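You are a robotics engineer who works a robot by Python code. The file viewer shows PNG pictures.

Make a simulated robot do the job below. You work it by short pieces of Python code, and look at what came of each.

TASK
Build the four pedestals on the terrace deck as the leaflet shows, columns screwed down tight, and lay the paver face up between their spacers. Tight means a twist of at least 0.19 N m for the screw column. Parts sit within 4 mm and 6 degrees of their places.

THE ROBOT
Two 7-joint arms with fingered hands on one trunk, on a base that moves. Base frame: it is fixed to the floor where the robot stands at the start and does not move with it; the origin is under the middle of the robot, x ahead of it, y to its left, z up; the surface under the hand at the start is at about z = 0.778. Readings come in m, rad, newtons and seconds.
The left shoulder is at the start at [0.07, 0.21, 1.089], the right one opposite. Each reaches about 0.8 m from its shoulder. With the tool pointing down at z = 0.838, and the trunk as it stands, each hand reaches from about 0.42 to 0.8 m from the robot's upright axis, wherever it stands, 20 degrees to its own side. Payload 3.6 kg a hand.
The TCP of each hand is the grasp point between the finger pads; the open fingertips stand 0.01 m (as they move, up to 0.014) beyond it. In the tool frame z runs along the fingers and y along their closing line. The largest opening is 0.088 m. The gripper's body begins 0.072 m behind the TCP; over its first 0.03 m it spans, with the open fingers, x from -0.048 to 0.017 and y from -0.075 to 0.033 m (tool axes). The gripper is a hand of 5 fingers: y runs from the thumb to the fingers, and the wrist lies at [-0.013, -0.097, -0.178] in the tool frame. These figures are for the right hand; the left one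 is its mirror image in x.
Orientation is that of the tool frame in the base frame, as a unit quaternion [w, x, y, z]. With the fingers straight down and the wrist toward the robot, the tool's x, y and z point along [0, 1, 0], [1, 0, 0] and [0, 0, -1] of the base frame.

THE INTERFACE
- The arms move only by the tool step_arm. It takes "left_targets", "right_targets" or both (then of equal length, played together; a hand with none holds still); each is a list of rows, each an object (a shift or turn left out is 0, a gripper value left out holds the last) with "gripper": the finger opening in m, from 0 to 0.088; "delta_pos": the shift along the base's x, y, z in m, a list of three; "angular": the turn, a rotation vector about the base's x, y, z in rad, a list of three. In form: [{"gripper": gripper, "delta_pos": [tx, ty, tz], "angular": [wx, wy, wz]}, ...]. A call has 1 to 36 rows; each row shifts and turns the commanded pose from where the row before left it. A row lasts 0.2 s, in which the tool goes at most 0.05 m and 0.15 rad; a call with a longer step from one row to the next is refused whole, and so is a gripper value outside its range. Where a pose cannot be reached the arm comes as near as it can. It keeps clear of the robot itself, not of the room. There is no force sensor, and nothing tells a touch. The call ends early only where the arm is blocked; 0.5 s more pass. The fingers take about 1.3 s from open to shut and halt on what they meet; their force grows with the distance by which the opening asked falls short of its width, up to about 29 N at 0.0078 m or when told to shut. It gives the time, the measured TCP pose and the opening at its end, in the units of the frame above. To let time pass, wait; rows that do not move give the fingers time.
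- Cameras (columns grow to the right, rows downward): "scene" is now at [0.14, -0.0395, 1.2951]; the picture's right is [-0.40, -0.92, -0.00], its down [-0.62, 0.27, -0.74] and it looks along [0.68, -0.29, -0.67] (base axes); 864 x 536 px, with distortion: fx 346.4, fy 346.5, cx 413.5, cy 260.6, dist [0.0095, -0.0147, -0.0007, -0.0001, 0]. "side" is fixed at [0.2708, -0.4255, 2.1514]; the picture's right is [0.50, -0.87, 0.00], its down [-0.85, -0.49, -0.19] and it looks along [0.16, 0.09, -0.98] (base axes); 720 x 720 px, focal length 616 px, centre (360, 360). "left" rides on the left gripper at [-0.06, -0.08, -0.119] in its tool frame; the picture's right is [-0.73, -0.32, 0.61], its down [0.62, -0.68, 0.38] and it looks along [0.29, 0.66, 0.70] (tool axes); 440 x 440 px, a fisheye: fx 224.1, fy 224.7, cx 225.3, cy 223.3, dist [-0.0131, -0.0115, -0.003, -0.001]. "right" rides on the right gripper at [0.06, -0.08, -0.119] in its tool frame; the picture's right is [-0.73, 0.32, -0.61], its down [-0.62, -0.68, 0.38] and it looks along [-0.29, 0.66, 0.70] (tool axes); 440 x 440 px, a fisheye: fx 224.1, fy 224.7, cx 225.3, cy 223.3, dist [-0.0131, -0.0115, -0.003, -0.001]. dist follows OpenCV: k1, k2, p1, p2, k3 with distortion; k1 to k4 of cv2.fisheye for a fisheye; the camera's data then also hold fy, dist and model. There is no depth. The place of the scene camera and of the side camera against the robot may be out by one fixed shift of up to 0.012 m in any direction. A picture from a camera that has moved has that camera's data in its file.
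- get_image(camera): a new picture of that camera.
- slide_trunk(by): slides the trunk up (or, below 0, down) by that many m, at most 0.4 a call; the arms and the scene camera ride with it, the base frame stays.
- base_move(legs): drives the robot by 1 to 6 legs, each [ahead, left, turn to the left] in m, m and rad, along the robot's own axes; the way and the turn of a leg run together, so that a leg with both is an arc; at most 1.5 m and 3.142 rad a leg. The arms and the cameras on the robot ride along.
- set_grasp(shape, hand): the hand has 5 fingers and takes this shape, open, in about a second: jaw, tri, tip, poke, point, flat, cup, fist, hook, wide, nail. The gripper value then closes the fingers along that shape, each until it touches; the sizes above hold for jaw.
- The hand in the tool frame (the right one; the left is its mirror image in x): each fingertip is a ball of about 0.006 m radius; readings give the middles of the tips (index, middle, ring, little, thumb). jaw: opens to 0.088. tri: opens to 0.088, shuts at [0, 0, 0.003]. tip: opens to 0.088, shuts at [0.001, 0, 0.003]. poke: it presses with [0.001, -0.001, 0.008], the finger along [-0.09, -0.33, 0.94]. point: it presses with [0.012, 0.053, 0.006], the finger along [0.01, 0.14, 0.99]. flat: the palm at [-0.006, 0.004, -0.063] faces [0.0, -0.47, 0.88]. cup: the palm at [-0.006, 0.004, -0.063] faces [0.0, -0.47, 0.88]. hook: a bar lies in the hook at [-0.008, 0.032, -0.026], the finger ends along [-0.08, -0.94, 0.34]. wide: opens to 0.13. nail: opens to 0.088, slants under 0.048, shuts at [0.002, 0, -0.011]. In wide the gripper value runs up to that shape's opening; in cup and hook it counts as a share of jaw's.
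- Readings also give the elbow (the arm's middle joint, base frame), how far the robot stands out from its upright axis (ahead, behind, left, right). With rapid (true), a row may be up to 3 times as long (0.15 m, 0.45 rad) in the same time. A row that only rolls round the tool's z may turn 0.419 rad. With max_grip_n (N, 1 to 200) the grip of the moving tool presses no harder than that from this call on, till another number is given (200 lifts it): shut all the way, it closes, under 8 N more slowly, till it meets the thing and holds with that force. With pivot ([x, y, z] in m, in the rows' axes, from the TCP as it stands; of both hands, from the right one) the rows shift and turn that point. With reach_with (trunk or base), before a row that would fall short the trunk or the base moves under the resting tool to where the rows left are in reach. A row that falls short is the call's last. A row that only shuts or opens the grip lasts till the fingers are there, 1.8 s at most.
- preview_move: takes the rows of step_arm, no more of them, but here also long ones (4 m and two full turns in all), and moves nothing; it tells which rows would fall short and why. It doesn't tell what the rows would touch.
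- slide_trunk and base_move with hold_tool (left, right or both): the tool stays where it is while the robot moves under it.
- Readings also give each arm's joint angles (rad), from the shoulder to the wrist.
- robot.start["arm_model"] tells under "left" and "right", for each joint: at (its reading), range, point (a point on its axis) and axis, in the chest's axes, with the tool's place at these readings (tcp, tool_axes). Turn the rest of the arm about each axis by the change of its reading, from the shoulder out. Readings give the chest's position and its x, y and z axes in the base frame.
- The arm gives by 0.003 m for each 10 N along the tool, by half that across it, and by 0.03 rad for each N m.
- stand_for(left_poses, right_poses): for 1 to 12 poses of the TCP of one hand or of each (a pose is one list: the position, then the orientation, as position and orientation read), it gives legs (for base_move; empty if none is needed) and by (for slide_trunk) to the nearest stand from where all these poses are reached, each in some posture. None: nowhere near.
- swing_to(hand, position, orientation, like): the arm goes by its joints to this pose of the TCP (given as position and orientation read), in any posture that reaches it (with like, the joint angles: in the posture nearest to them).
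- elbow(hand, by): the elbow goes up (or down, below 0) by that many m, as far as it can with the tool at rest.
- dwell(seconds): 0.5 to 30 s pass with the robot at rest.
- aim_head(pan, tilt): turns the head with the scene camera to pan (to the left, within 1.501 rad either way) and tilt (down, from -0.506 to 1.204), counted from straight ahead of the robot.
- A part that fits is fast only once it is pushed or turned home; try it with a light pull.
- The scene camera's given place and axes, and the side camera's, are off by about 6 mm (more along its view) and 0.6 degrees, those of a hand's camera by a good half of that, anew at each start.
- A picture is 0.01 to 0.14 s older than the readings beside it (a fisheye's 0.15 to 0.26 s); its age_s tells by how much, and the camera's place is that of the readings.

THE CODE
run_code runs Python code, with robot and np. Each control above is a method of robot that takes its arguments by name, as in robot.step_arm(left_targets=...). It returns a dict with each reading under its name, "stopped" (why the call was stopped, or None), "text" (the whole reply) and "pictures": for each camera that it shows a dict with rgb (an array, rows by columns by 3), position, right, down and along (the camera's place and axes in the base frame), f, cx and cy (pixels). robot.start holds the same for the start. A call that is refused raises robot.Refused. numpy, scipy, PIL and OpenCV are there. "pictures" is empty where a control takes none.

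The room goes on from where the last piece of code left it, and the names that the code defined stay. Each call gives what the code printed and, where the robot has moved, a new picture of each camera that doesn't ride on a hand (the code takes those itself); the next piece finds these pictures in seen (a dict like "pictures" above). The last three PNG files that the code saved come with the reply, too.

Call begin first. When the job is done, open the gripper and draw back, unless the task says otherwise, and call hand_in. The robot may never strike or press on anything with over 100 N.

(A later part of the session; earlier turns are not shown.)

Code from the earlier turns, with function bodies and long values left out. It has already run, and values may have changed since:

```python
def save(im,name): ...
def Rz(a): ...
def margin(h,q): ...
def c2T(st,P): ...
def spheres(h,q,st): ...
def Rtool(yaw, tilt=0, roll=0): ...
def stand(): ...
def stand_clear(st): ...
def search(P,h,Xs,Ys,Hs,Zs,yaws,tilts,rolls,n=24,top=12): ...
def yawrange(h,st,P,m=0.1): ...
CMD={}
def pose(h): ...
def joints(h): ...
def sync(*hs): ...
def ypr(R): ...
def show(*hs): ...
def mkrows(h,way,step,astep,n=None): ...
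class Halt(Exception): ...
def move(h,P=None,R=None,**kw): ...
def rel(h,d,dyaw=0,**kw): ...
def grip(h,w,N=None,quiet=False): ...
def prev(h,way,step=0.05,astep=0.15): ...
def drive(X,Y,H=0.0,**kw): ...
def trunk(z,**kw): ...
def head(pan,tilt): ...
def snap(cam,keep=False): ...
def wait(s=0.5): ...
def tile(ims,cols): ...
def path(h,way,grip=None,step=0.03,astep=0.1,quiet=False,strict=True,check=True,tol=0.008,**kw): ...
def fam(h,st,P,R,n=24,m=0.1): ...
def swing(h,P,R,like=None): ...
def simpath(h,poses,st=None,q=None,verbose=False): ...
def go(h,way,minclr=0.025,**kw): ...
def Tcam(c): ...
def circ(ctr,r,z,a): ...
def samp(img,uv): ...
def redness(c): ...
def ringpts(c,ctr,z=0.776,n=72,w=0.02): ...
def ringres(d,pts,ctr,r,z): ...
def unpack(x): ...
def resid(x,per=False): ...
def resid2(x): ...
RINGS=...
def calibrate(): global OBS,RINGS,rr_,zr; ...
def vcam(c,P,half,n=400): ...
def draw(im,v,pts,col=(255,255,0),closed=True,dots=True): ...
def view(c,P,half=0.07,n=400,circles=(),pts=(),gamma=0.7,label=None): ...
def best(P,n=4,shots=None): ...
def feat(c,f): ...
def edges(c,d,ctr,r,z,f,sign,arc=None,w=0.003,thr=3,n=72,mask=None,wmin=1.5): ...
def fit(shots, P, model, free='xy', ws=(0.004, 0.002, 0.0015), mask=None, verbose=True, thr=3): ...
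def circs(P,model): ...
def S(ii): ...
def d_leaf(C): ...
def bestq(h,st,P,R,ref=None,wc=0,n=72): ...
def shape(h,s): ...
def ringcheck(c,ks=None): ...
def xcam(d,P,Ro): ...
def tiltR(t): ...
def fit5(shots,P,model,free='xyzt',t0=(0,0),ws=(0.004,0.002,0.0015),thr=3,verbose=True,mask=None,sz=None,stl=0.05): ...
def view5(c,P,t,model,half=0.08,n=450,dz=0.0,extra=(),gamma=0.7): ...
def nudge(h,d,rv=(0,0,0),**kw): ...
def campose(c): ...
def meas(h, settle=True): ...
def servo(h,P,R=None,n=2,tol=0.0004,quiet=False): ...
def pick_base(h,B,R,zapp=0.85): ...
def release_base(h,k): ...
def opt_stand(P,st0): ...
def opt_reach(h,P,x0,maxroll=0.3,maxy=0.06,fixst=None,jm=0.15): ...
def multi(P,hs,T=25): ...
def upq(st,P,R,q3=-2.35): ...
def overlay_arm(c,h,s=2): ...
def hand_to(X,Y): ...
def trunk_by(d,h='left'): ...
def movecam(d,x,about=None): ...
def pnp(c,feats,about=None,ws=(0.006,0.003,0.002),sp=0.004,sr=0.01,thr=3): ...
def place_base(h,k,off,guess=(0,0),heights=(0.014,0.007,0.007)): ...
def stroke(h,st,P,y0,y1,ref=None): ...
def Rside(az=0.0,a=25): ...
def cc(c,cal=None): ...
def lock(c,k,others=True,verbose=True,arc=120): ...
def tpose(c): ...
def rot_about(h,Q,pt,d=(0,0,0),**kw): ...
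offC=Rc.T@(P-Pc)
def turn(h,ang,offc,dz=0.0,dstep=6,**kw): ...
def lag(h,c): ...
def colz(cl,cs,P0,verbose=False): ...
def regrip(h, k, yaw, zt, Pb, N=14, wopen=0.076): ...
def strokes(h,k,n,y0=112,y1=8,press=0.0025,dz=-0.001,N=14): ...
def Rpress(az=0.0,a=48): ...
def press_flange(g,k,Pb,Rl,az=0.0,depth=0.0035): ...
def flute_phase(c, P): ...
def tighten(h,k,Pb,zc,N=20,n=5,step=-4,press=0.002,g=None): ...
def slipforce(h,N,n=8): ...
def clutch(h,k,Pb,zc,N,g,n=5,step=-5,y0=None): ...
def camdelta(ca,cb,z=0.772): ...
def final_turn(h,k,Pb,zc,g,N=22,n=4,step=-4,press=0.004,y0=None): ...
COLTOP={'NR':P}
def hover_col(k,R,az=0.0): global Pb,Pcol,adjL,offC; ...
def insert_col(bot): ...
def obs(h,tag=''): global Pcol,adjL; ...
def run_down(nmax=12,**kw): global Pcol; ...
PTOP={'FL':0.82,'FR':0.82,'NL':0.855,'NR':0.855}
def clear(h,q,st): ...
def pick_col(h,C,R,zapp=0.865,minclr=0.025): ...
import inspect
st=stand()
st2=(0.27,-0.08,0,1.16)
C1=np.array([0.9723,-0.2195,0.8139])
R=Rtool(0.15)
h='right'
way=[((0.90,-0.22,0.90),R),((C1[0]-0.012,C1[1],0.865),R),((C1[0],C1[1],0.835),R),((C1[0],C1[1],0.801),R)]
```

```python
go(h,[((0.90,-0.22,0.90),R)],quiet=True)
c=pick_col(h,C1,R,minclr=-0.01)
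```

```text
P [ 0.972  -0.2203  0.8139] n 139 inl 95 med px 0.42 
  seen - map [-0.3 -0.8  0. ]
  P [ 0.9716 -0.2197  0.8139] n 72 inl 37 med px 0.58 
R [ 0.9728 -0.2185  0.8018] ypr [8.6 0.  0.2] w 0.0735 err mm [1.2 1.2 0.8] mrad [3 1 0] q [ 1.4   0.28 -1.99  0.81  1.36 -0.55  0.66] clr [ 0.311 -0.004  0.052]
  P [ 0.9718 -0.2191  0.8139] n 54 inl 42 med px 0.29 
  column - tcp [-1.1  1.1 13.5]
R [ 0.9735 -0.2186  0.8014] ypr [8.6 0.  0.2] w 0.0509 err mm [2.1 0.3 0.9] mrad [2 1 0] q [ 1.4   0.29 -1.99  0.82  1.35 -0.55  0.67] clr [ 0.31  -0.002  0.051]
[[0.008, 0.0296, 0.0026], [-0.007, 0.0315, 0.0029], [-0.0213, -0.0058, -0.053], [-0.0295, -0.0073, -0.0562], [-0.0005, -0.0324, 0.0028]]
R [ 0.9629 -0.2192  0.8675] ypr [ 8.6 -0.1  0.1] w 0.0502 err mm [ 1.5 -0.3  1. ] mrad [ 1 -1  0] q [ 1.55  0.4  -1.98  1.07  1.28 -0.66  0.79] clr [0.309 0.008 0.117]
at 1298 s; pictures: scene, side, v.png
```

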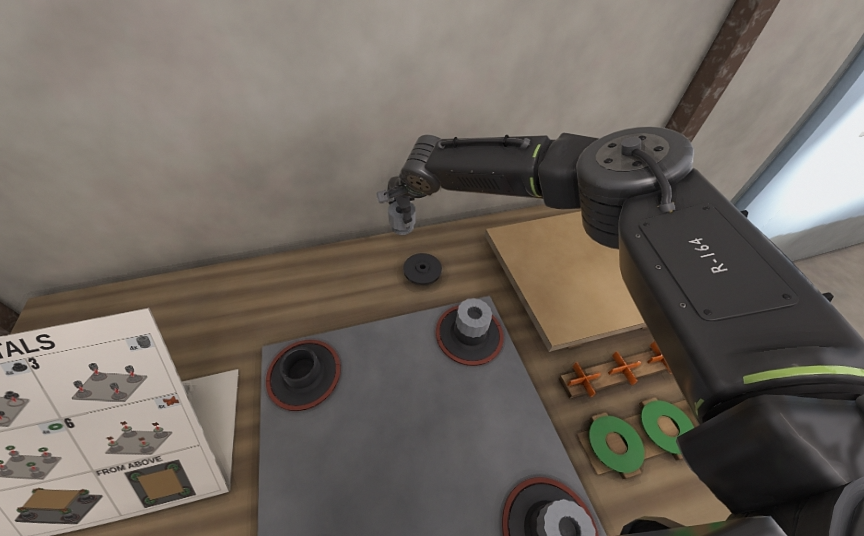

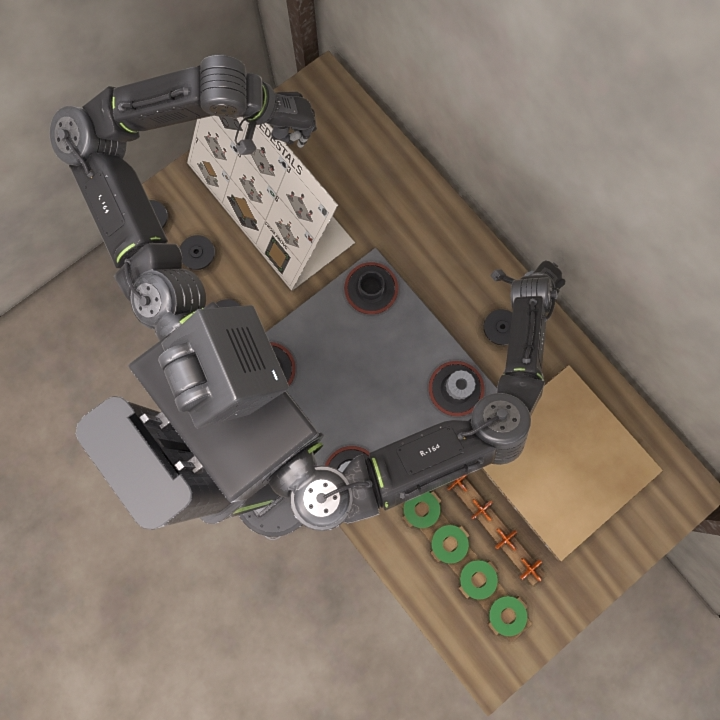

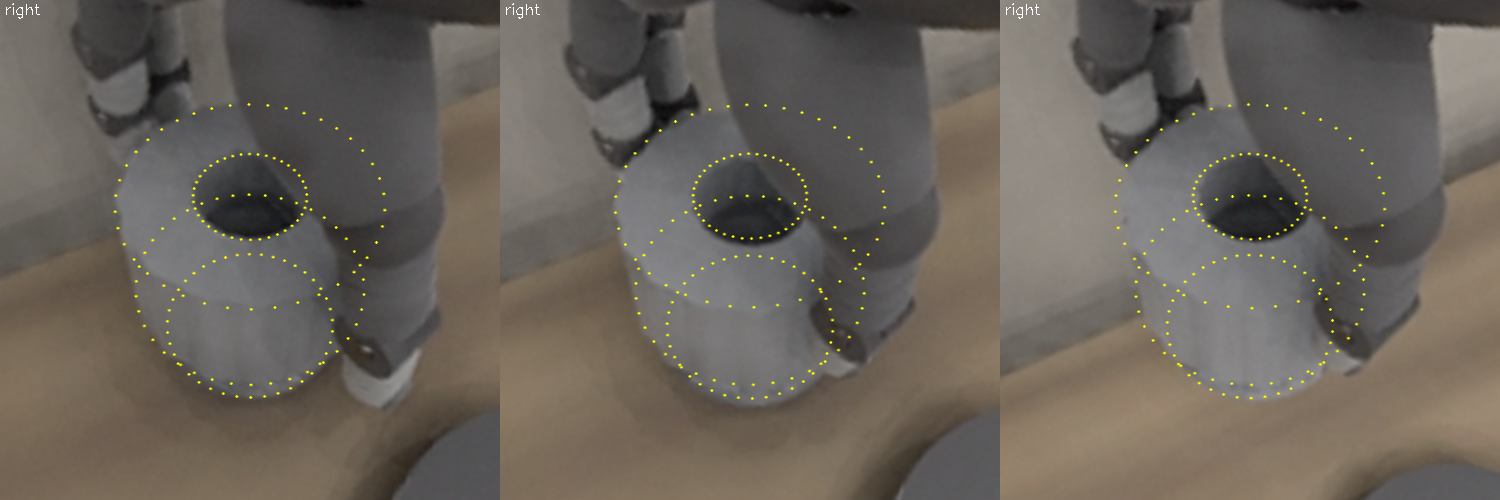

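```python
go(h,[((0.90,-0.21,0.93),R),((0.72,-0.17,0.95),R)],minclr=0.0)
k='FL'; N=RINGS[k]
def armdist(ql,qr,st):
    A=spheres('left',ql,st); B=spheres('right',qr,st)
    return (np.linalg.norm(A[:,None,:3]-B[None,:,:3],axis=2)-A[:,None,3]-B[None,:,3]).min()
QL=np.array([0.7,0.83,-1.13,2.03,0.55,-0.72,1.51])
for st in [(0.215,0.10,0,1.2),(0.215,0.03,0,1.2),(0.2,-0.03,0,1.2),(0.16,0.05,0,1.2)]:
    print(st,stand_clear(st))
    qs=[bestq('right',st,(*N,0.845),Rtool(np.radians(y))) for y in (8,40,75,112)]
    print('  right',[ (round(margin('right',q),2),round(clear('right',q,st)[0],3)) if q is not None else None for q in qs])
    for az in (0.9,1.05,1.2,1.4):
      for dist in (0.125,0.16):
        u=Rz(az)@np.array([0,1.,0]); P=np.array([*N,0.851])+u*dist
        q=bestq('left',st,P,Rside(az),ref=QL,wc=10)
        if q is None: print('  ',az,dist,None); continue
        print('  ',az,dist,np.round(q,2),round(margin('left',q),2),np.round(clear('left',q,st),3),[round(armdist(q,x,st),3) for x in qs])
```

```text
R [ 0.7211 -0.1715  0.9506] ypr [ 8.4  0.2 -0.3] w 0.0503 err mm [ 1.1 -1.5  0.6] mrad [-5  3 -4] q [ 1.85  0.71 -2.    2.27  0.89 -1.19  1.6 ] clr [0.241 0.191 0.2  ]
(0.215, 0.1, 0, 1.2) 0.11
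  right [(np.float64(0.39), np.float64(0.06)), (np.float64(0.54), np.float64(0.072)), (np.float64(0.54), np.float64(0.052)), (np.float64(0.49), np.float64(0.046))]
   0.9 0.125 [-0.35  0.12 -0.78  2.04 -1.16 -0.9   2.38] 0.48 [-0.025  0.024  0.051] [np.float64(0.071), np.float64(0.08), np.float64(0.1), np.float64(0.076)]
   0.9 0.16 [-0.34  0.29 -0.87  2.12 -1.16 -1.01  2.49] 0.4 [-0.001  0.04   0.051] [np.float64(0.092), np.float64(0.112), np.float64(0.134), np.float64(0.111)]
   1.05 0.125 [-0.39 -0.02 -0.82  1.95  1.77  1.01 -0.65] 0.38 [-0.009 -0.     0.051] [np.float64(0.069), np.float64(0.072), np.float64(0.106), np.float64(0.081)]
   1.05 0.16 [-0.48  0.04 -0.82  2.03  1.72  1.   -0.61] 0.41 [0.017 0.009 0.051] [np.float64(0.092), np.float64(0.103), np.float64(0.141), np.float64(0.116)]
   1.2 0.125 [-0.42 -0.17 -0.84  1.83  1.58  1.12 -0.54] 0.23 [ 0.011 -0.002  0.051] [np.float64(0.062), np.float64(0.068), np.float64(0.105), np.float64(0.086)]
   1.2 0.16 [-0.51 -0.11 -0.86  1.9   1.53  1.12 -0.51] 0.29 [ 0.034 -0.004  0.051] [np.float64(0.093), np.float64(0.096), np.float64(0.138), np.float64(0.121)]
   1.4 0.125 [-0.37 -0.33 -0.88  1.61  1.45  1.35 -0.4 ] 0.07 [ 0.04  -0.003  0.051] [np.float64(0.057), np.float64(0.071), np.float64(0.088), np.float64(0.094)]
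   1.4 0.16 [-0.51 -0.32 -0.88  1.67  1.34  1.3  -0.36] 0.08 [ 0.06  -0.004  0.051] [np.float64(0.088), np.float64(0.092), np.float64(0.121), np.float64(0.129)]
(0.215, 0.03, 0, 1.2) 0.12
  right [(np.float64(0.36), np.float64(0.059)), (np.float64(0.52), np.float64(0.072)), (np.float64(0.51), np.float64(0.052)), (np.float64(0.51), np.float64(0.046))]
   0.9 0.125 [-0.23  0.47 -0.86  2.16 -1.   -1.05  2.56] 0.35 [-0.025  0.024  0.051] [np.float64(0.071), np.float64(0.08), np.float64(0.1), np.float64(0.076)]
   0.9 0.16 [-0.28  0.59 -0.89  2.23 -1.05 -1.08  2.65] 0.28 [-0.001  0.04   0.051] [np.float64(0.092), np.float64(0.112), np.float64(0.134), np.float64(0.111)]
   1.05 0.125 [-0.42  0.18 -0.73  2.11 -1.22 -0.99  2.49] 0.41 [-0.009 -0.     0.051] [np.float64(0.068), np.float64(0.072), np.float64(0.106), np.float64(0.081)]
   1.05 0.16 [-0.47  0.29 -0.77  2.17 -1.26 -1.04  2.57] 0.34 [0.017 0.009 0.051] [np.float64(0.092), np.float64(0.103), np.float64(0.141), np.float64(0.116)]
   1.2 0.125 [-0.48 -0.01 -0.73  2.02  1.71  1.04 -0.59] 0.37 [ 0.011 -0.002  0.051] [np.float64(0.062), np.float64(0.068), np.float64(0.105), np.float64(0.086)]
   1.2 0.16 [-0.58  0.04 -0.74  2.08  1.65  1.03 -0.54] 0.38 [ 0.033 -0.004  0.051] [np.float64(0.093), np.float64(0.096), np.float64(0.138), np.float64(0.121)]
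   1.4 0.125 [-0.46 -0.2  -0.78  1.85  1.51  1.22 -0.47] 0.19 [ 0.04  -0.003  0.051] [np.float64(0.057), np.float64(0.071), np.float64(0.088), np.float64(0.094)]
   1.4 0.16 [-0.61 -0.2  -0.77  1.9   1.4   1.16 -0.41] 0.2 [ 0.06  -0.004  0.051] [np.float64(0.088), np.float64(0.092), np.float64(0.121), np.float64(0.129)]
(0.2, -0.03, 0, 1.2) 0.13499999999999998
  right [(np.float64(0.38), np.float64(0.059)), (np.float64(0.52), np.float64(0.072)), (np.float64(0.54), np.float64(0.052)), (np.float64(0.49), np.float64(0.046))]
   0.9 0.125 [-0.19  0.7  -0.83  2.2  -0.89 -1.03  2.69] 0.31 [-0.025  0.024  0.051] [np.float64(0.071), np.float64(0.08), np.float64(0.1), np.float64(0.076)]
   0.9 0.16 [-0.34  0.76 -0.74  2.26 -0.96 -0.99  2.75] 0.25 [-0.001  0.04   0.051] [np.float64(0.092), np.float64(0.112), np.float64(0.135), np.float64(0.111)]
   1.05 0.125 [-0.31  0.45 -0.74  2.18 -1.04 -1.09  2.59] 0.33 [-0.009 -0.     0.051] [np.float64(0.069), np.float64(0.072), np.float64(0.106), np.float64(0.081)]
   1.05 0.16 [-0.38  0.56 -0.77  2.24 -1.09 -1.12  2.69] 0.27 [0.017 0.009 0.051] [np.float64(0.092), np.float64(0.103), np.float64(0.141), np.float64(0.116)]
   1.2 0.125 [-0.46  0.14 -0.64  2.12 -1.26 -1.02  2.52] 0.39 [ 0.011 -0.002  0.051] [np.float64(0.062), np.float64(0.068), np.float64(0.105), np.float64(0.086)]
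   1.2 0.16 [-0.52  0.25 -0.68  2.18 -1.3  -1.08  2.61] 0.33 [ 0.033 -0.004  0.051] [np.float64(0.093), np.float64(0.096), np.float64(0.138), np.float64(0.121)]
   1.4 0.125 [-0.47 -0.09 -0.67  1.99  1.64  1.14 -0.53] 0.27 [ 0.04  -0.004  0.051] [np.float64(0.057), np.float64(0.071), np.float64(0.088), np.float64(0.094)]
   1.4 0.16 [-0.62 -0.1  -0.65  2.05  1.54  1.07 -0.48] 0.3 [ 0.06  -0.004  0.051] [np.float64(0.088), np.float64(0.092), np.float64(0.121), np.float64(0.129)]
(0.16, 0.05, 0, 1.2) 0.16083189157584593
  right [(np.float64(0.44), np.float64(0.06)), (np.float64(0.54), np.float64(0.072)), (np.float64(0.51), np.float64(0.052)), (np.float64(0.35), np.float64(0.046))]
   0.9 0.125 [-0.17  0.29 -0.73  2.03 -0.91 -0.94  2.39] 0.48 [-0.025  0.024  0.051] [np.float64(0.071), np.float64(0.08), np.float64(0.1), np.float64(0.076)]
   0.9 0.16 [-0.22  0.41 -0.76  2.12 -0.93 -0.97  2.48] 0.39 [-0.001  0.04   0.051] [np.float64(0.092), np.float64(0.112), np.float64(0.134), np.float64(0.111)]
   1.05 0.125 [-0.29  0.04 -0.66  1.98 -1.15 -0.93  2.38] 0.44 [-0.009 -0.     0.051] [np.float64(0.069), np.float64(0.072), np.float64(0.106), np.float64(0.081)]
   1.05 0.16 [-0.39  0.1  -0.66  2.07 -1.18 -0.92  2.41] 0.45 [0.017 0.009 0.051] [np.float64(0.092), np.float64(0.103), np.float64(0.141), np.float64(0.116)]
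   1.2 0.125 [-0.26 -0.05 -0.75  1.88 -1.32 -1.11  2.51] 0.3 [ 0.011 -0.002  0.051] [np.float64(0.062), np.float64(0.068), np.float64(0.105), np.float64(0.086)]
   1.2 0.16 [-0.41 -0.05 -0.72  1.97  1.74  1.04 -0.62] 0.35 [ 0.033 -0.004  0.051] [np.float64(0.093), np.float64(0.096), np.float64(0.138), np.float64(0.121)]
   1.4 0.125 [-0.26 -0.25 -0.76  1.7   1.61  1.27 -0.5 ] 0.14 [ 0.04  -0.003  0.051] [np.float64(0.057), np.float64(0.071), np.float64(0.088), np.float64(0.094)]
   1.4 0.16 [-0.4  -0.25 -0.76  1.78  1.52  1.22 -0.48] 0.15 [ 0.06  -0.004  0.051] [np.float64(0.088), np.float64(0.092), np.float64(0.121), np.float64(0.129)]
at 1300 s; pictures: scene, side
```

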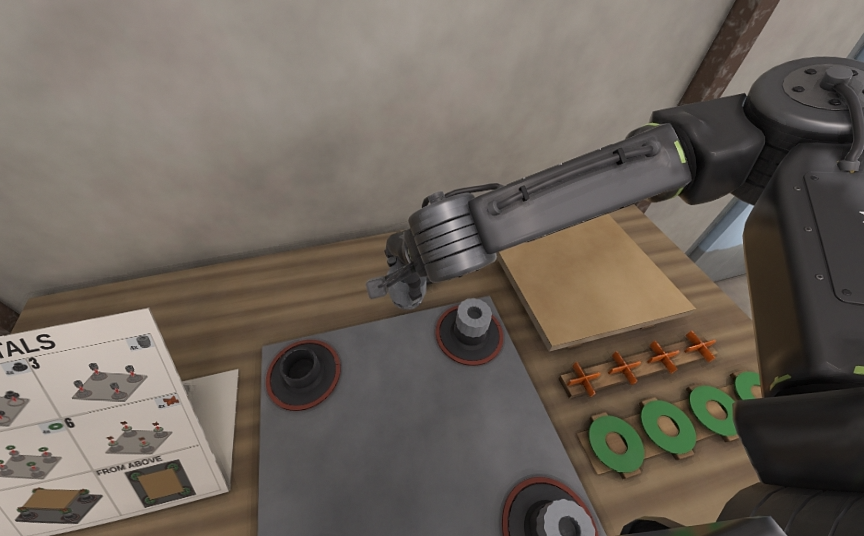

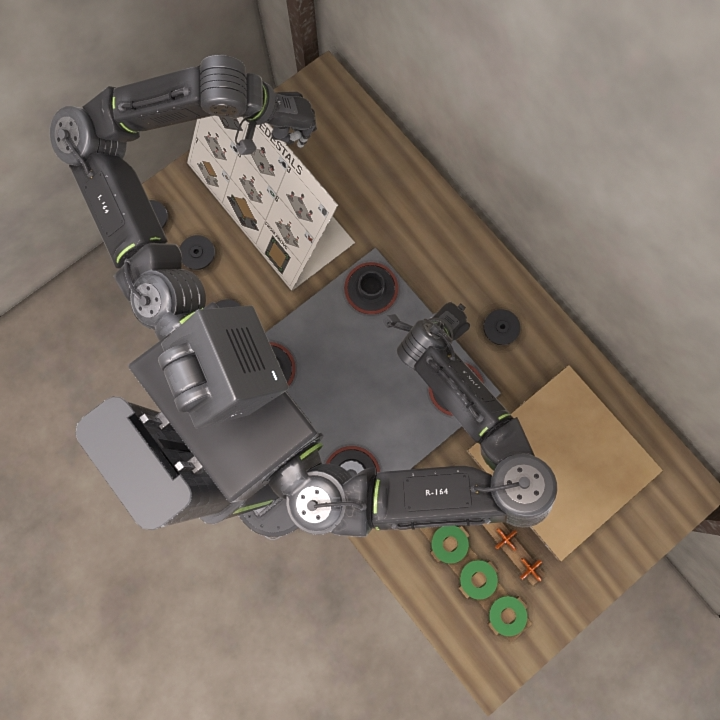

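```python
tipL=np.array([-0.0024,-0.0003,0.0031])
for st in [(0.2,0.0,0,1.2),(0.16,0.03,0,1.2)]:
    print(st,stand_clear(st))
    qs=[bestq('right',st,(*N,0.845),Rtool(np.radians(y))) for y in (8,40,75,90,105,112)]
    for az in (1.05,1.2,1.4,1.6):
      for a,dist,z in ((40,0.15,0.87),(48,0.14,0.87),(48,0.045,0.792),(55,0.045,0.792)):
        u=Rz(az)@np.array([0,1.,0]); P=np.array([*N,z])+u*dist
        q=bestq('left',st,P,Rside(az,a),ref=QL,wc=10)
        if q is None: print('  ',az,dist,None); continue
        print('  ',az,a,dist,np.round(q,2),round(margin('left',q),2),np.round(clear('left',q,st),3),np.round([armdist(q,x,st) for x in qs],3))
```

```text
(0.2, 0.0, 0, 1.2) 0.13499999999999998
   1.05 40 0.15 [-0.43  0.19 -0.65  2.33 -0.91 -1.2   2.01] 0.18 [0.022 0.056 0.086] [0.052 0.068 0.116 0.117 0.107 0.103]
   1.05 48 0.14 [-0.45 -0.05 -0.55  2.32 -0.88 -1.21  1.69] 0.19 [0.015 0.071 0.094] [0.023 0.043 0.089 0.106 0.096 0.091]
   1.05 48 0.045 [-0.15 -0.08 -0.56  1.82 -0.88 -1.13  1.94] 0.28 [0.016 0.004 0.016] [ 0.002 -0.003  0.008  0.031  0.03   0.026]
   1.05 55 0.045 [-0.13 -0.16 -0.51  1.82 -0.87 -1.21  1.77] 0.2 [0.016 0.01  0.022] [-0.008 -0.002 -0.006  0.015  0.023  0.019]
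   1.2 40 0.15 [-0.53 -0.07 -0.65  2.25 -1.17 -1.16  2.04] 0.26 [0.038 0.047 0.086] [0.044 0.065 0.101 0.123 0.113 0.108]
   1.2 48 0.14 [-0.47 -0.17 -0.63  2.24 -1.12 -1.26  1.82] 0.15 [0.032 0.063 0.094] [0.016 0.042 0.074 0.1   0.101 0.097]
   1.2 48 0.045 [-0.16 -0.2  -0.55  1.75 -1.04 -1.19  2.05] 0.2 [0.023 0.003 0.016] [ 0.002  0.008 -0.003  0.017  0.036  0.031]
   1.2 55 0.045 [-0.14 -0.28 -0.5   1.74 -1.03 -1.26  1.89] 0.12 [0.024 0.011 0.022] [-0.006 -0.003 -0.013  0.002  0.025  0.024]
   1.4 40 0.15 [-0.52 -0.24 -0.74  2.09 -1.43 -1.29  2.22] 0.12 [0.064 0.046 0.086] [0.04  0.061 0.083 0.107 0.121 0.116]
   1.4 48 0.14 [-0.48 -0.33 -0.7   2.09 -1.37 -1.36  2.02] 0.06 [0.058 0.063 0.094] [0.013 0.037 0.057 0.08  0.107 0.105]
   1.4 48 0.045 [-0.11 -0.29 -0.57  1.62 -1.18 -1.35  2.24] 0.06 [0.035 0.005 0.016] [ 0.007  0.005 -0.01   0.001  0.023  0.034]
   1.4 55 0.045 [-0.09 -0.36 -0.51  1.62 -1.16 -1.4   2.09] 0.01 [0.036 0.015 0.022] [ 0.001 -0.008 -0.014 -0.011  0.008  0.018]
   1.6 0.15 None
   1.6 0.14 None
   1.6 0.045 None
   1.6 0.045 None
(0.16, 0.03, 0, 1.2) 0.175
   1.05 40 0.15 [-0.36 -0.03 -0.59  2.21 -0.92 -1.12  1.88] 0.29 [0.022 0.056 0.086] [0.052 0.068 0.116 0.117 0.107 0.103]
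   1.05 48 0.14 [-0.34 -0.2  -0.53  2.18 -0.91 -1.19  1.63] 0.2 [0.015 0.071 0.094] [0.023 0.043 0.089 0.106 0.096 0.091]
   1.05 48 0.045 [ 0.02 -0.12 -0.6   1.64 -0.86 -1.17  2.  ] 0.24 [0.016 0.006 0.016] [ 0.002 -0.003  0.008  0.031  0.03   0.026]
   1.05 55 0.045 [ 0.04 -0.2  -0.55  1.63 -0.85 -1.25  1.84] 0.17 [0.016 0.014 0.022] [-0.008 -0.002 -0.006  0.015  0.023  0.019]
   1.2 40 0.15 [-0.38 -0.16 -0.66  2.12 -1.16 -1.19  2.01] 0.22 [0.038 0.047 0.086] [0.044 0.065 0.101 0.123 0.113 0.108]
   1.2 48 0.14 [-0.33 -0.27 -0.62  2.09 -1.12 -1.28  1.82] 0.13 [0.032 0.063 0.094] [0.016 0.042 0.074 0.1   0.101 0.097]
   1.2 48 0.045 [ 0.01 -0.24 -0.57  1.56 -1.02 -1.23  2.11] 0.16 [0.023 0.005 0.016] [ 0.002  0.008 -0.003  0.017  0.036  0.031]
   1.2 55 0.045 [ 0.06 -0.26 -0.57  1.54 -0.96 -1.35  2.  ] 0.07 [0.024 0.014 0.022] [-0.006 -0.003 -0.013  0.003  0.025  0.024]
   1.4 40 0.15 [-0.34 -0.29 -0.75  1.94 -1.38 -1.37  2.22] 0.04 [0.064 0.046 0.086] [0.04  0.061 0.083 0.107 0.121 0.116]
   1.4 0.14 None
   1.4 48 0.045 [ 0.07 -0.34 -0.58  1.41 -1.14 -1.38  2.3 ] 0.03 [0.035 0.01  0.016] [ 0.007  0.005 -0.01   0.001  0.023  0.034]
   1.4 55 0.045 [ 1.51 -0.31 -2.51  1.39  1.17 -1.39 -2.71] 0.02 [0.035 0.068 0.022] [-0.029 -0.009 -0.015 -0.011  0.007  0.017]
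   1.6 0.15 None
   1.6 0.14 None
   1.6 0.045 None
   1.6 0.045 None
at 1300 s; pictures: none, as the robot has not moved
```

```python
trunk(1.2); drive(0.18,0.0,0)
meas('right'); meas('left')
go('right',[((0.70,-0.12,0.96),Rtool(np.radians(40))),((0.70,-0.08,0.94),Rtool(np.radians(85)))])
u=Rz(1.2)@np.array([0,1.,0]); Pobs=np.array([*N,0.87])+u*0.15; Robs=Rside(1.2,40)
wayL=[((0.56,0.16,1.12),Rside(0.1,75)),((0.53,0.09,1.0),Rside(0.7,55)),((0.535,0.075,0.93),Rside(1.1,45)),(Pobs,Robs)]
print(simpath('left',mkrows('left',wayL,.03,.1)[1],verbose=True))
print(robot.preview_move(left_targets=mkrows('left',wayL,.03,.1)[0][:36])['text'][:600])
```

```text
stand [ 0.2701 -0.0803 -0.0026  1.1991]
stand [ 0.1795 -0.001  -0.0005  1.1995] odo [0.1646, -0.0642, -0.368]
R [ 0.6989 -0.0807  0.9398] ypr [84.8 -0.  -0.1] w 0.05 err mm [-1.1 -0.7 -0.2] mrad [ 0 -2 -3] q [ 1.61  0.68 -1.87  1.59  2.07 -0.79 -0.83] clr [0.147 0.196 0.19 ]
[0.593 0.276 1.184] [ 2.19  1.42 -1.64  2.19  1.7  -1.36  0.52] [0.17  0.355 0.367]
[0.586 0.253 1.171] [ 2.11  1.41 -1.57  2.28  1.64 -1.35  0.72] [0.16  0.356 0.367]
[0.58  0.23  1.158] [ 2.03  1.38 -1.52  2.36  1.57 -1.34  0.93] [0.151 0.358 0.367]
[0.573 0.207 1.145] [ 1.97  1.34 -1.48  2.44  1.49 -1.35  1.14] [0.142 0.362 0.367]
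[0.567 0.183 1.133] [ 1.92  1.28 -1.46  2.5   1.41 -1.37  1.36] [0.135 0.368 0.367]
None
left hand would fall short: row 6, 7, 8, 9, 10, 11, 12, 13, 14, 15, 16, 17, 18, 19, 20, 21 (row 6: joint 4 at its end (1 is at the shoulder); short by 0.027 m and 0.087 rad; another posture of the arm reaches the last pose; with reach_with the robot looks for a place from which the rows are in reach)
left fingertips at the last pose, as now bent (base frame): [[0.55, -0.135, 0.869], [0.518, -0.112, 0.889], [0.506, -0.105, 0.884], [0.498, -0.099, 0.879], [0.528, -0.121, 0.895]]
at 1308 s; pictures: scene, side
```

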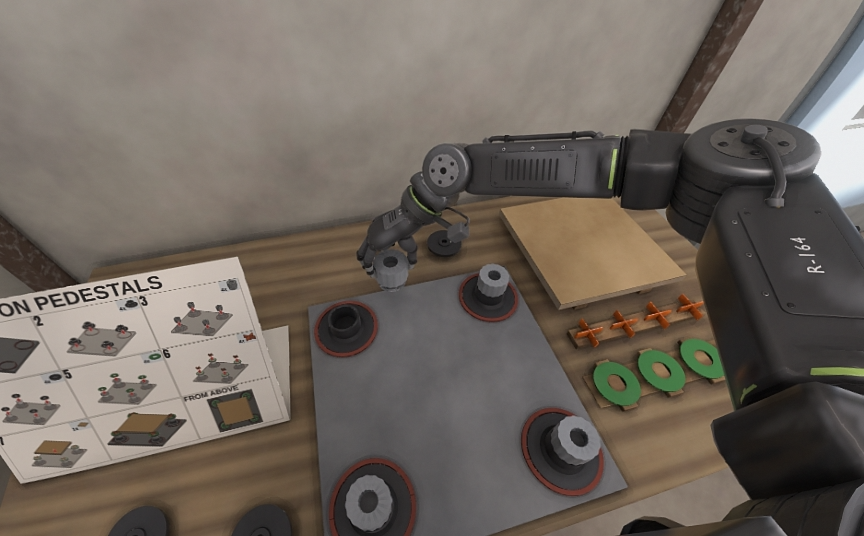

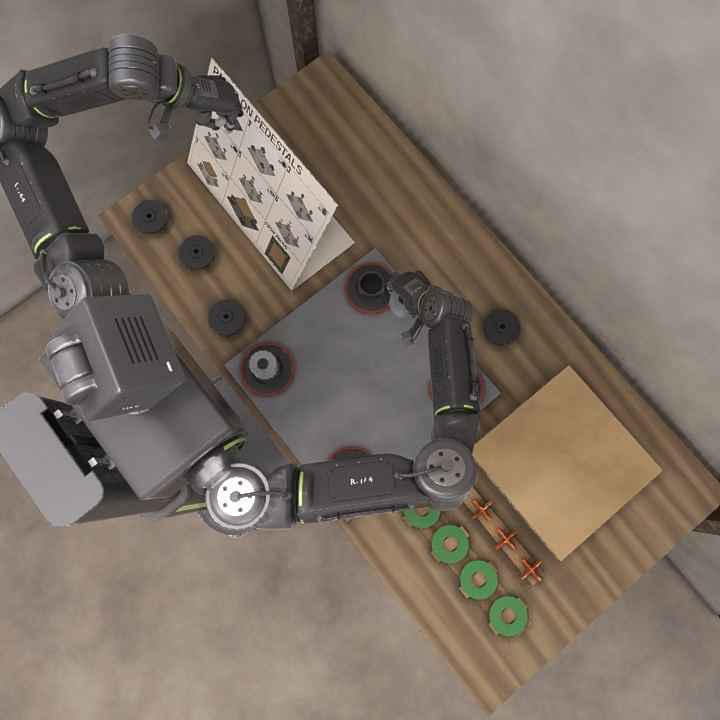

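```python
st=stand()
qs=[bestq('right',st,(*N,0.845),Rtool(np.radians(y))) for y in (8,40,75,112)]
for az in (0,0.3,0.55):
  for a in (25,40):
    for P in ((0.56,0.0,0.87),(0.57,0.03,0.86),(0.55,0.04,0.87)):
        q=bestq('left',st,P,Rside(az,a),ref=QL,wc=10)
        if q is None: print(az,a,P,None); continue
        cam=np.array(P)+Rside(az,a)@np.array([-0.06,-0.08,-0.119]); v=Rside(az,a).T@(np.array([*N,0.84])-cam)
        print(az,a,P,np.round(q,2),round(margin('left',q),2),np.round(clear('left',q,st),3),np.round([armdist(q,x,st) for x in qs],3),'tool dir',np.round(v/np.linalg.norm(v),2),round(np.linalg.norm(v),2))
```

```text
0 25 (0.56, 0.0, 0.87) [ 0.09  0.74 -0.87  2.12  0.24 -0.36  1.61] 0.39 [0.047 0.075 0.07 ] [0.016 0.032 0.054 0.044] tool dir [0.36 0.83 0.43] 0.26
0 25 (0.57, 0.03, 0.86) [ 0.14  0.84 -0.9   2.08  0.25 -0.25  1.67] 0.44 [0.016 0.097 0.06 ] [0.026 0.046 0.055 0.031] tool dir [0.28 0.8  0.53] 0.26
0 25 (0.55, 0.04, 0.87) [ 0.05  0.89 -0.84  2.16  0.23 -0.26  1.68] 0.35 [0.027 0.098 0.07 ] [0.04  0.064 0.073 0.051] tool dir [0.28 0.8  0.53] 0.28
0 40 (0.56, 0.0, 0.87) [ 0.37  0.8  -1.12  2.23  0.09 -0.71  1.78] 0.29 [0.057 0.085 0.086] [0.014 0.023 0.051 0.044] tool dir [0.35 0.81 0.46] 0.27
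0 40 (0.57, 0.03, 0.86) [ 0.31  0.86 -1.05  2.19  0.17 -0.6   1.71] 0.32 [0.025 0.101 0.076] [0.022 0.043 0.052 0.03 ] tool dir [0.26 0.8  0.54] 0.26
0 40 (0.55, 0.04, 0.87) [ 0.36  0.96 -1.14  2.28  0.07 -0.61  1.86] 0.24 [0.037 0.103 0.086] [0.025 0.052 0.07  0.051] tool dir [0.24 0.8  0.54] 0.28
0.3 25 (0.56, 0.0, 0.87) [-0.03  0.64 -0.89  2.2  -0.43 -0.62  2.16] 0.32 [0.059 0.042 0.07 ] [0.03  0.045 0.066 0.053] tool dir [0.28 0.79 0.55] 0.28
0.3 25 (0.57, 0.03, 0.86) [-0.2   0.58 -0.64  2.17 -0.17 -0.47  1.82] 0.34 [0.029 0.06  0.06 ] [0.04  0.061 0.069 0.043] tool dir [0.21 0.74 0.64] 0.27
0.3 25 (0.55, 0.04, 0.87) [-0.28  0.62 -0.6   2.25 -0.18 -0.47  1.82] 0.26 [0.032 0.064 0.07 ] [0.049 0.07  0.087 0.064] tool dir [0.21 0.73 0.65] 0.29
0.3 40 (0.56, 0.0, 0.87) [ 0.35  0.71 -1.23  2.28 -0.28 -1.04  2.14] 0.23 [0.068 0.062 0.086] [0.026 0.029 0.063 0.052] tool dir [0.25 0.79 0.56] 0.28
0.3 40 (0.57, 0.03, 0.86) [ 0.29  0.8  -1.15  2.27 -0.25 -0.92  2.14] 0.25 [0.035 0.072 0.076] [0.029 0.05  0.065 0.042] tool dir [0.17 0.75 0.64] 0.26
0.3 40 (0.55, 0.04, 0.87) [ 0.23  0.85 -1.13  2.35 -0.28 -0.94  2.14] 0.16 [0.035 0.077 0.086] [0.035 0.057 0.084 0.063] tool dir [0.15 0.75 0.65] 0.29
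0.55 25 (0.56, 0.0, 0.87) [ 0.23  0.65 -1.29  2.2  -0.75 -1.08  2.61] 0.31 [0.063 0.021 0.07 ] [0.042 0.05  0.078 0.063] tool dir [0.22 0.73 0.64] 0.28
0.55 25 (0.57, 0.03, 0.86) [ 0.19  0.73 -1.22  2.19 -0.75 -0.98  2.66] 0.32 [0.03  0.028 0.06 ] [0.051 0.067 0.081 0.055] tool dir [0.17 0.67 0.72] 0.27
0.55 25 (0.55, 0.04, 0.87) [ 0.24  0.81 -1.32  2.27 -0.79 -1.06  2.72] 0.24 [0.033 0.038 0.07 ] [0.055 0.075 0.099 0.076] tool dir [0.16 0.66 0.74] 0.3
0.55 40 (0.56, 0.0, 0.87) [-0.04  0.42 -0.92  2.28 -0.51 -1.16  1.94] 0.24 [0.066 0.049 0.065] [0.036 0.034 0.075 0.063] tool dir [0.17 0.74 0.65] 0.28
0.55 40 (0.57, 0.03, 0.86) [ 0.13  0.63 -1.06  2.27 -0.45 -1.17  2.17] 0.24 [0.033 0.052 0.076] [0.036 0.052 0.077 0.054] tool dir [0.1  0.69 0.72] 0.27
0.55 40 (0.55, 0.04, 0.87) [ 0.17  0.71 -1.15  2.36 -0.48 -1.23  2.25] 0.16 [0.036 0.058 0.086] [0.043 0.061 0.097 0.075] tool dir [0.08 0.68 0.73] 0.29
at 1308 s; pictures: none, as the robot has not moved
```

```python
go('right',[((0.72,-0.15,0.94),Rtool(np.radians(85)))])
Pobs=np.array([0.545,0.01,0.875]); Robs=Rside(0.3,25)
wayL=[((0.63,0.17,1.17),Rside(-0.3,62)),((0.60,0.01,1.05),Rside(0,35)),((0.56,0.0,0.94),Rside(0.2,25)),(Pobs,Robs)]
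s=simpath('left',mkrows('left',wayL,.03,.1)[1],verbose=True); print(s)
print(robot.preview_move(left_targets=mkrows('left',wayL,.03,.1)[0][:36])['text'][:300])
```

```text
R [ 0.7211 -0.1502  0.9413] ypr [84.8 -0.1 -0.1] w 0.0499 err mm [ 1.1 -0.2  1.3] mrad [ 2 -2 -3] q [ 1.57  0.78 -1.81  1.48  2.16 -0.92 -1.05] clr [0.218 0.179 0.192]
[0.605 0.274 1.191] [ 2.06  1.39 -1.51  2.1   1.77 -1.35  0.43] [0.172 0.358 0.367]
[0.611 0.248 1.186] [ 2.04  1.35 -1.53  2.1   1.8  -1.28  0.52] [0.164 0.357 0.368]
[0.618 0.222 1.181] [ 2.02  1.31 -1.56  2.1   1.81 -1.2   0.6 ] [0.156 0.35  0.369]
[0.624 0.196 1.175] [ 1.99  1.28 -1.58  2.1   1.83 -1.11  0.68] [0.147 0.343 0.369]
[0.63 0.17 1.17] [ 1.97  1.24 -1.6   2.1   1.83 -1.02  0.77] [0.138 0.336 0.369]
[0.626 0.147 1.153] [ 1.92  1.24 -1.61  2.17  1.74 -0.91  0.91] [0.121 0.341 0.368]
[0.621 0.124 1.136] [ 1.87  1.22 -1.63  2.24  1.61 -0.81  1.08] [0.103 0.346 0.365]
[0.617 0.101 1.119] [ 1.81  1.2  -1.66  2.3   1.44 -0.73  1.29] [0.087 0.351 0.345]
[0.613 0.079 1.101] [ 1.75  1.16 -1.68  2.35  1.22 -0.67  1.53] [0.076 0.341 0.324]
[0.609 0.056 1.084] [ 1.62  1.11 -1.64  2.39  0.97 -0.67  1.78] [0.071 0.31  0.303]
[0.604 0.033 1.067] [ 1.49  1.05 -1.61  2.42  0.71 -0.69  2.02] [0.074 0.28  0.282]
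[0.6  0.01 1.05] [ 1.32  0.98 -1.54  2.42  0.5  -0.76  2.18] [0.085 0.249 0.261]
[0.59  0.008 1.022] [ 1.14  0.97 -1.5   2.45  0.27 -0.79  2.29] [0.084 0.213 0.231]
[0.58  0.005 0.995] [ 0.96  0.95 -1.48  2.45  0.05 -0.82  2.37] [0.082 0.177 0.2  ]
[0.57  0.003 0.968] [ 0.79  0.92 -1.45  2.43 -0.16 -0.83  2.45] [0.081 0.142 0.17 ]
[0.56 0.   0.94] [ 0.62  0.89 -1.43  2.39 -0.36 -0.83  2.54] [0.08  0.106 0.14 ]
[0.555 0.003 0.918] [ 0.56  0.88 -1.44  2.35 -0.48 -0.84  2.59] [0.073 0.085 0.118]
[0.55  0.007 0.897] [ 0.5   0.87 -1.45  2.3  -0.58 -0.84  2.65] [0.067 0.065 0.096]
[0.545 0.01  0.875] [ 0.44  0.85 -1.46  2.25 -0.69 -0.85  2.71] [0.061 0.045 0.075]
(array([0.0612, 0.0454, 0.0748]), np.float64(0.060678447362423116), array([ 0.4371,  0.8494, -1.4596,  2.2533, -0.685 , -0.8524,  2.7096]))
every row is in reach
left fingertips at the last pose, as now bent (base frame): [[0.512, -0.191, 0.875], [0.511, -0.148, 0.884], [0.509, -0.136, 0.875], [0.508, -0.127, 0.868], [0.51, -0.159, 0.893]]
at 1309 s; pictures: scene, side
```

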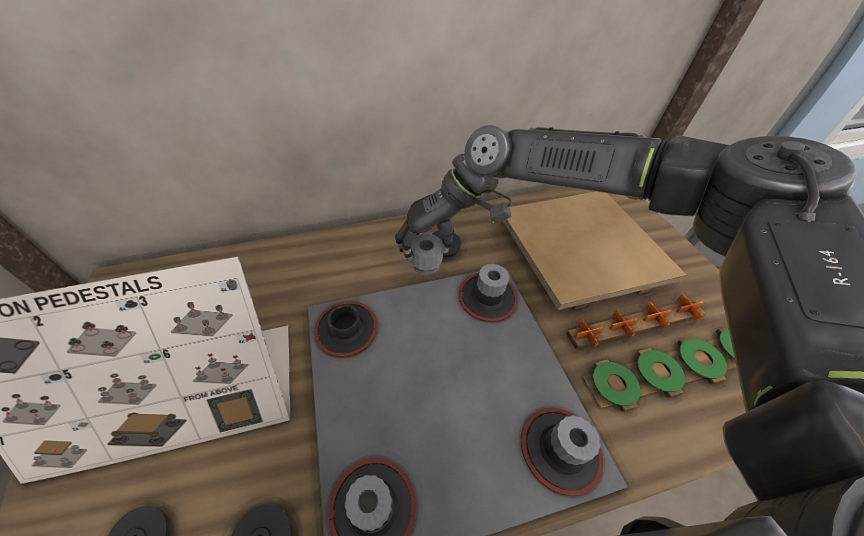

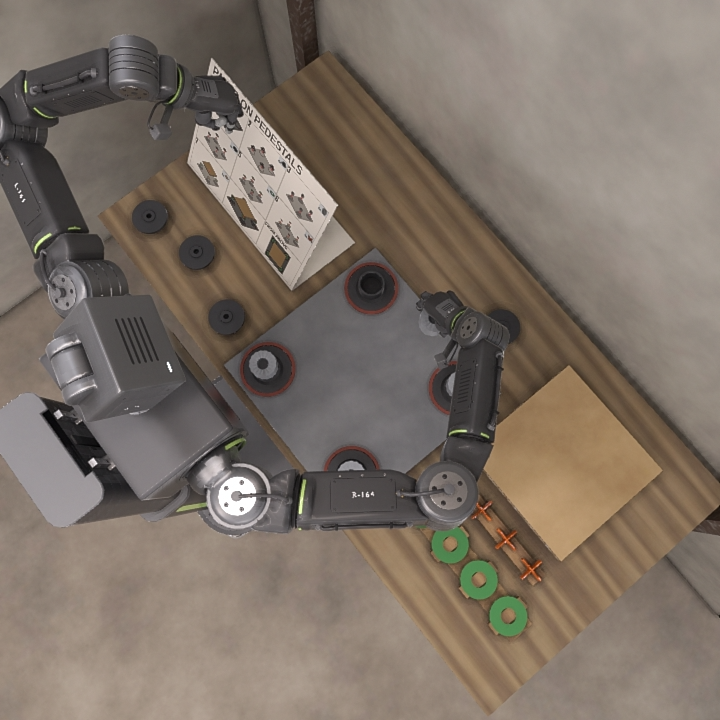

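```python
for w_ in wayL: go('left',[w_])
h='right'; R=Rtool(np.radians(85))
go(h,[((N[0],N[1]-0.03,0.92),R)])
bot=hover_col(k,R)
```

```text
L [0.6294 0.1693 1.1681] ypr [-17.4   0.1 -27.8] w 0.0 err mm [-0.6 -0.7 -1.9] mrad [ 4  1 -5] q [ 1.94  1.24 -1.58  2.1   1.82 -1.02  0.77] clr [0.137 0.337 0.371]
L [0.5996 0.0112 1.0512] ypr [  0.3   0.2 -54.7] w 0.0 err mm [-0.4  1.2  1.2] mrad [6 3 5] q [ 1.38  0.98 -1.6   2.43  0.48 -0.75  2.22] clr [0.086 0.252 0.264]
L [ 0.5578 -0.0014  0.9403] ypr [ 11.5   0.1 -64.6] w 0.0 err mm [-2.2 -1.4  0.3] mrad [7 4 1] q [ 0.76  0.9  -1.58  2.39 -0.41 -0.87  2.64] clr [0.08  0.107 0.141]
L [0.5438 0.0107 0.8748] ypr [ 17.1   0.1 -64.7] w 0.0 err mm [-1.2  0.7 -0.2] mrad [ 5  3 -1] q [ 0.46  0.86 -1.49  2.25 -0.7  -0.86  2.73] clr [0.06  0.047 0.075]
R [ 0.6982 -0.0111  0.92  ] ypr [84.8  0.1 -0. ] w 0.05 err mm [-0.  -0.1  0. ] mrad [-2  0 -3] q [ 1.57  0.49 -1.89  1.52  2.01 -0.7  -0.7 ] clr [0.077 0.196 0.171]
  lock left [ 1.8  0.8  0.5 -2.1 -0.5 -0.7] [8, 36, 21, 15]
  lock right [ 1.  -0.1  0.7 -0.7  1.1  1.6] [48, 24, 13]
  lock scene [ 0.  -0.1  0.1 -0.1  0.   0.1] [48, 24, 36, 15, 36]
  P [0.6973 0.0179 0.8195] n 91 inl 63 med px 0.29 
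  P [0.7007 0.0179 0.8965] tilt deg [-0.5  1.9] n 371 inl 315 med 0.18
[-0.0018 -0.0009 -0.0122]
  lock right [ 0.5 -0.5 -0.2 -0.6  1.7  1.9] [48, 24, 10]
  lock left [ 1.8  0.6  0.5 -1.8 -0.8 -1.1] [8, 36, 21, 15]
  lock scene [ 0.  -0.2  0.1 -0.1  0.   0.1] [48, 24, 36, 15, 36]
  P [0.6964 0.018  0.8783] tilt deg [-0.1 -0.1] n 369 inl 316 med 0.2
bottom - bore [-0.8 -0.   5.8]
at 1321 s; pictures: scene, side, v.png
```

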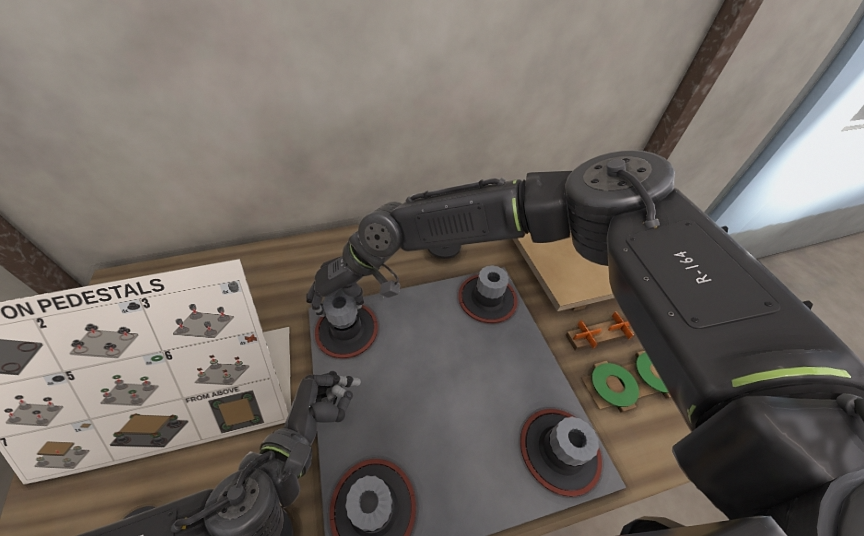

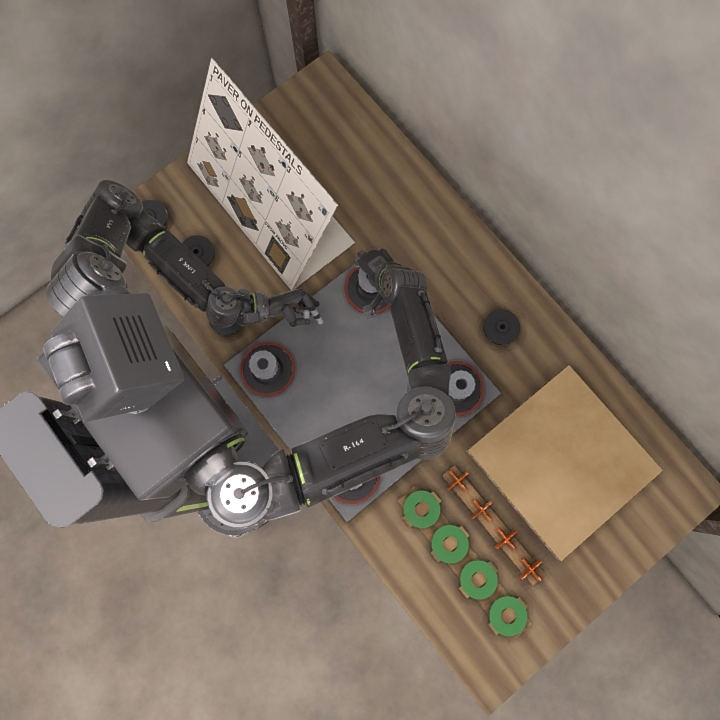

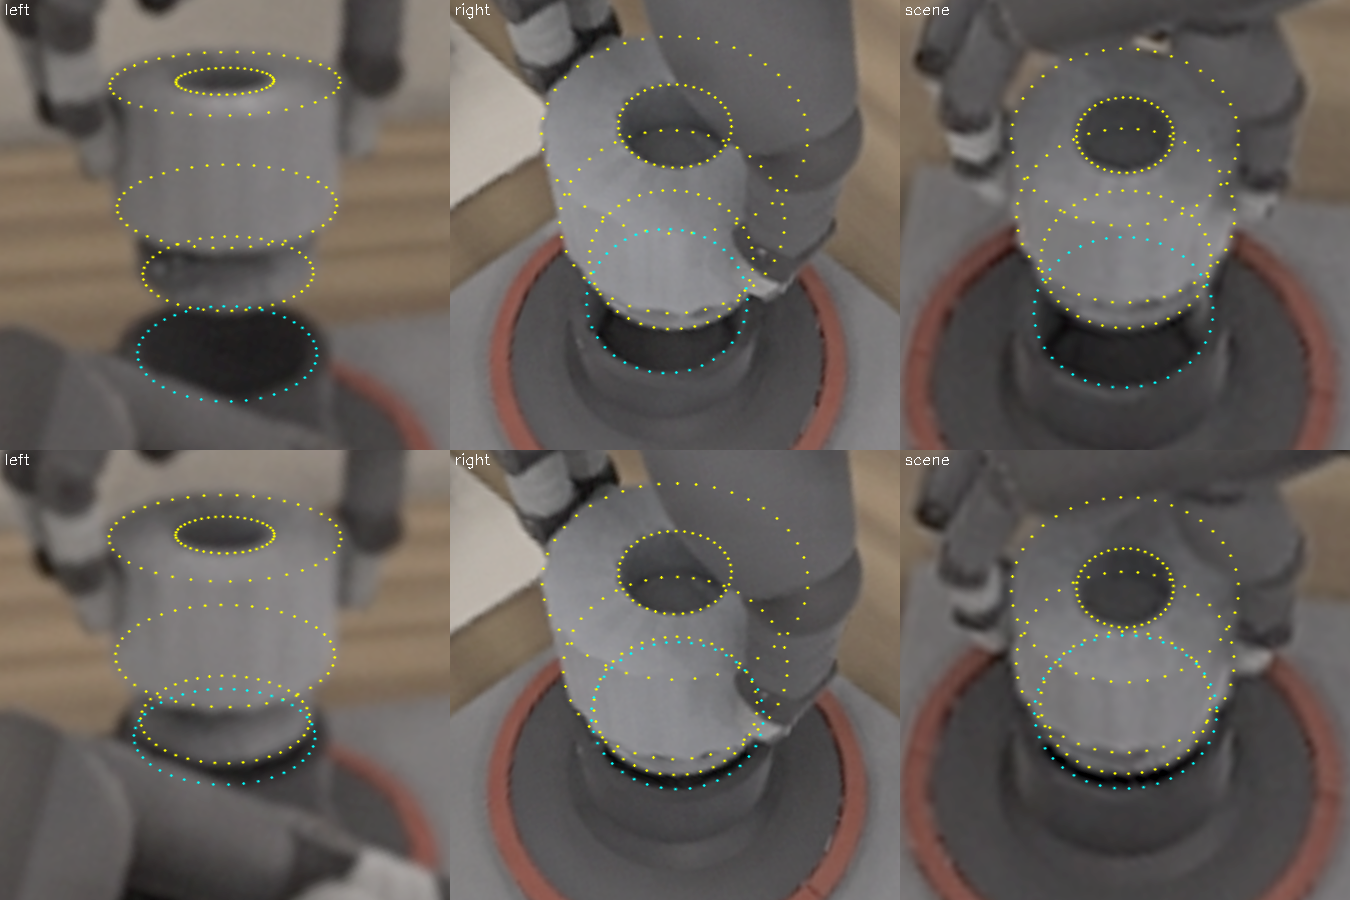

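```python
go('left',[(np.array([0.535,0.005,0.875]),Rside(0.03,25))])
print([round(armdist(joints('left'),x,stand()),3) for x in qs])
ims=[insert_col(bot)]; turn(h,8-ypr(CMD[h][1])[0],offC,-0.001); ims.append(obs(h)); ims+=strokes(h,k,3,press=0.003)
save(tile(ims,3),'v.png')
```

```text
L [0.5356 0.0052 0.8744] ypr [  1.8   0.1 -65. ] w 0.0 err mm [ 0.6  0.2 -0.6] mrad [0 2 2] q [ 0.49  0.93 -1.43  2.2  -0.58 -0.49  2.63] clr [0.06  0.066 0.075]
[np.float64(0.04), np.float64(0.049), np.float64(0.077), np.float64(0.066)]
  lock: nothing seen left
inserted yaw 85 lag [-1.6  1.   2.1] [ 0.9 -1.   1.6] col [0.6952 0.0185 0.8731] 0.0499
  lock: nothing seen left
 yaw 8 lag [0.6 0.6 2.6] [6.  3.  5.6] col [0.6944 0.0176 0.8724] 0.049
  lock: nothing seen left
 yaw 8 lag [ 1.9 -1.1  1.8] [-1.3  2.2 -0. ] col [0.695  0.0172 0.871 ] 0.0503
  lock: nothing seen left
 yaw 8 lag [0.6 2.1 0. ] [ 4.2  0.7 -1.3] col [0.697  0.0177 0.8674] 0.0497
  lock: nothing seen left
 yaw 8 lag [ 1.4 -0.1  0.2] [1.  2.8 1.4] col [0.6981 0.0177 0.8657] 0.0493
at 1371 s; pictures: scene, side, v.png
```

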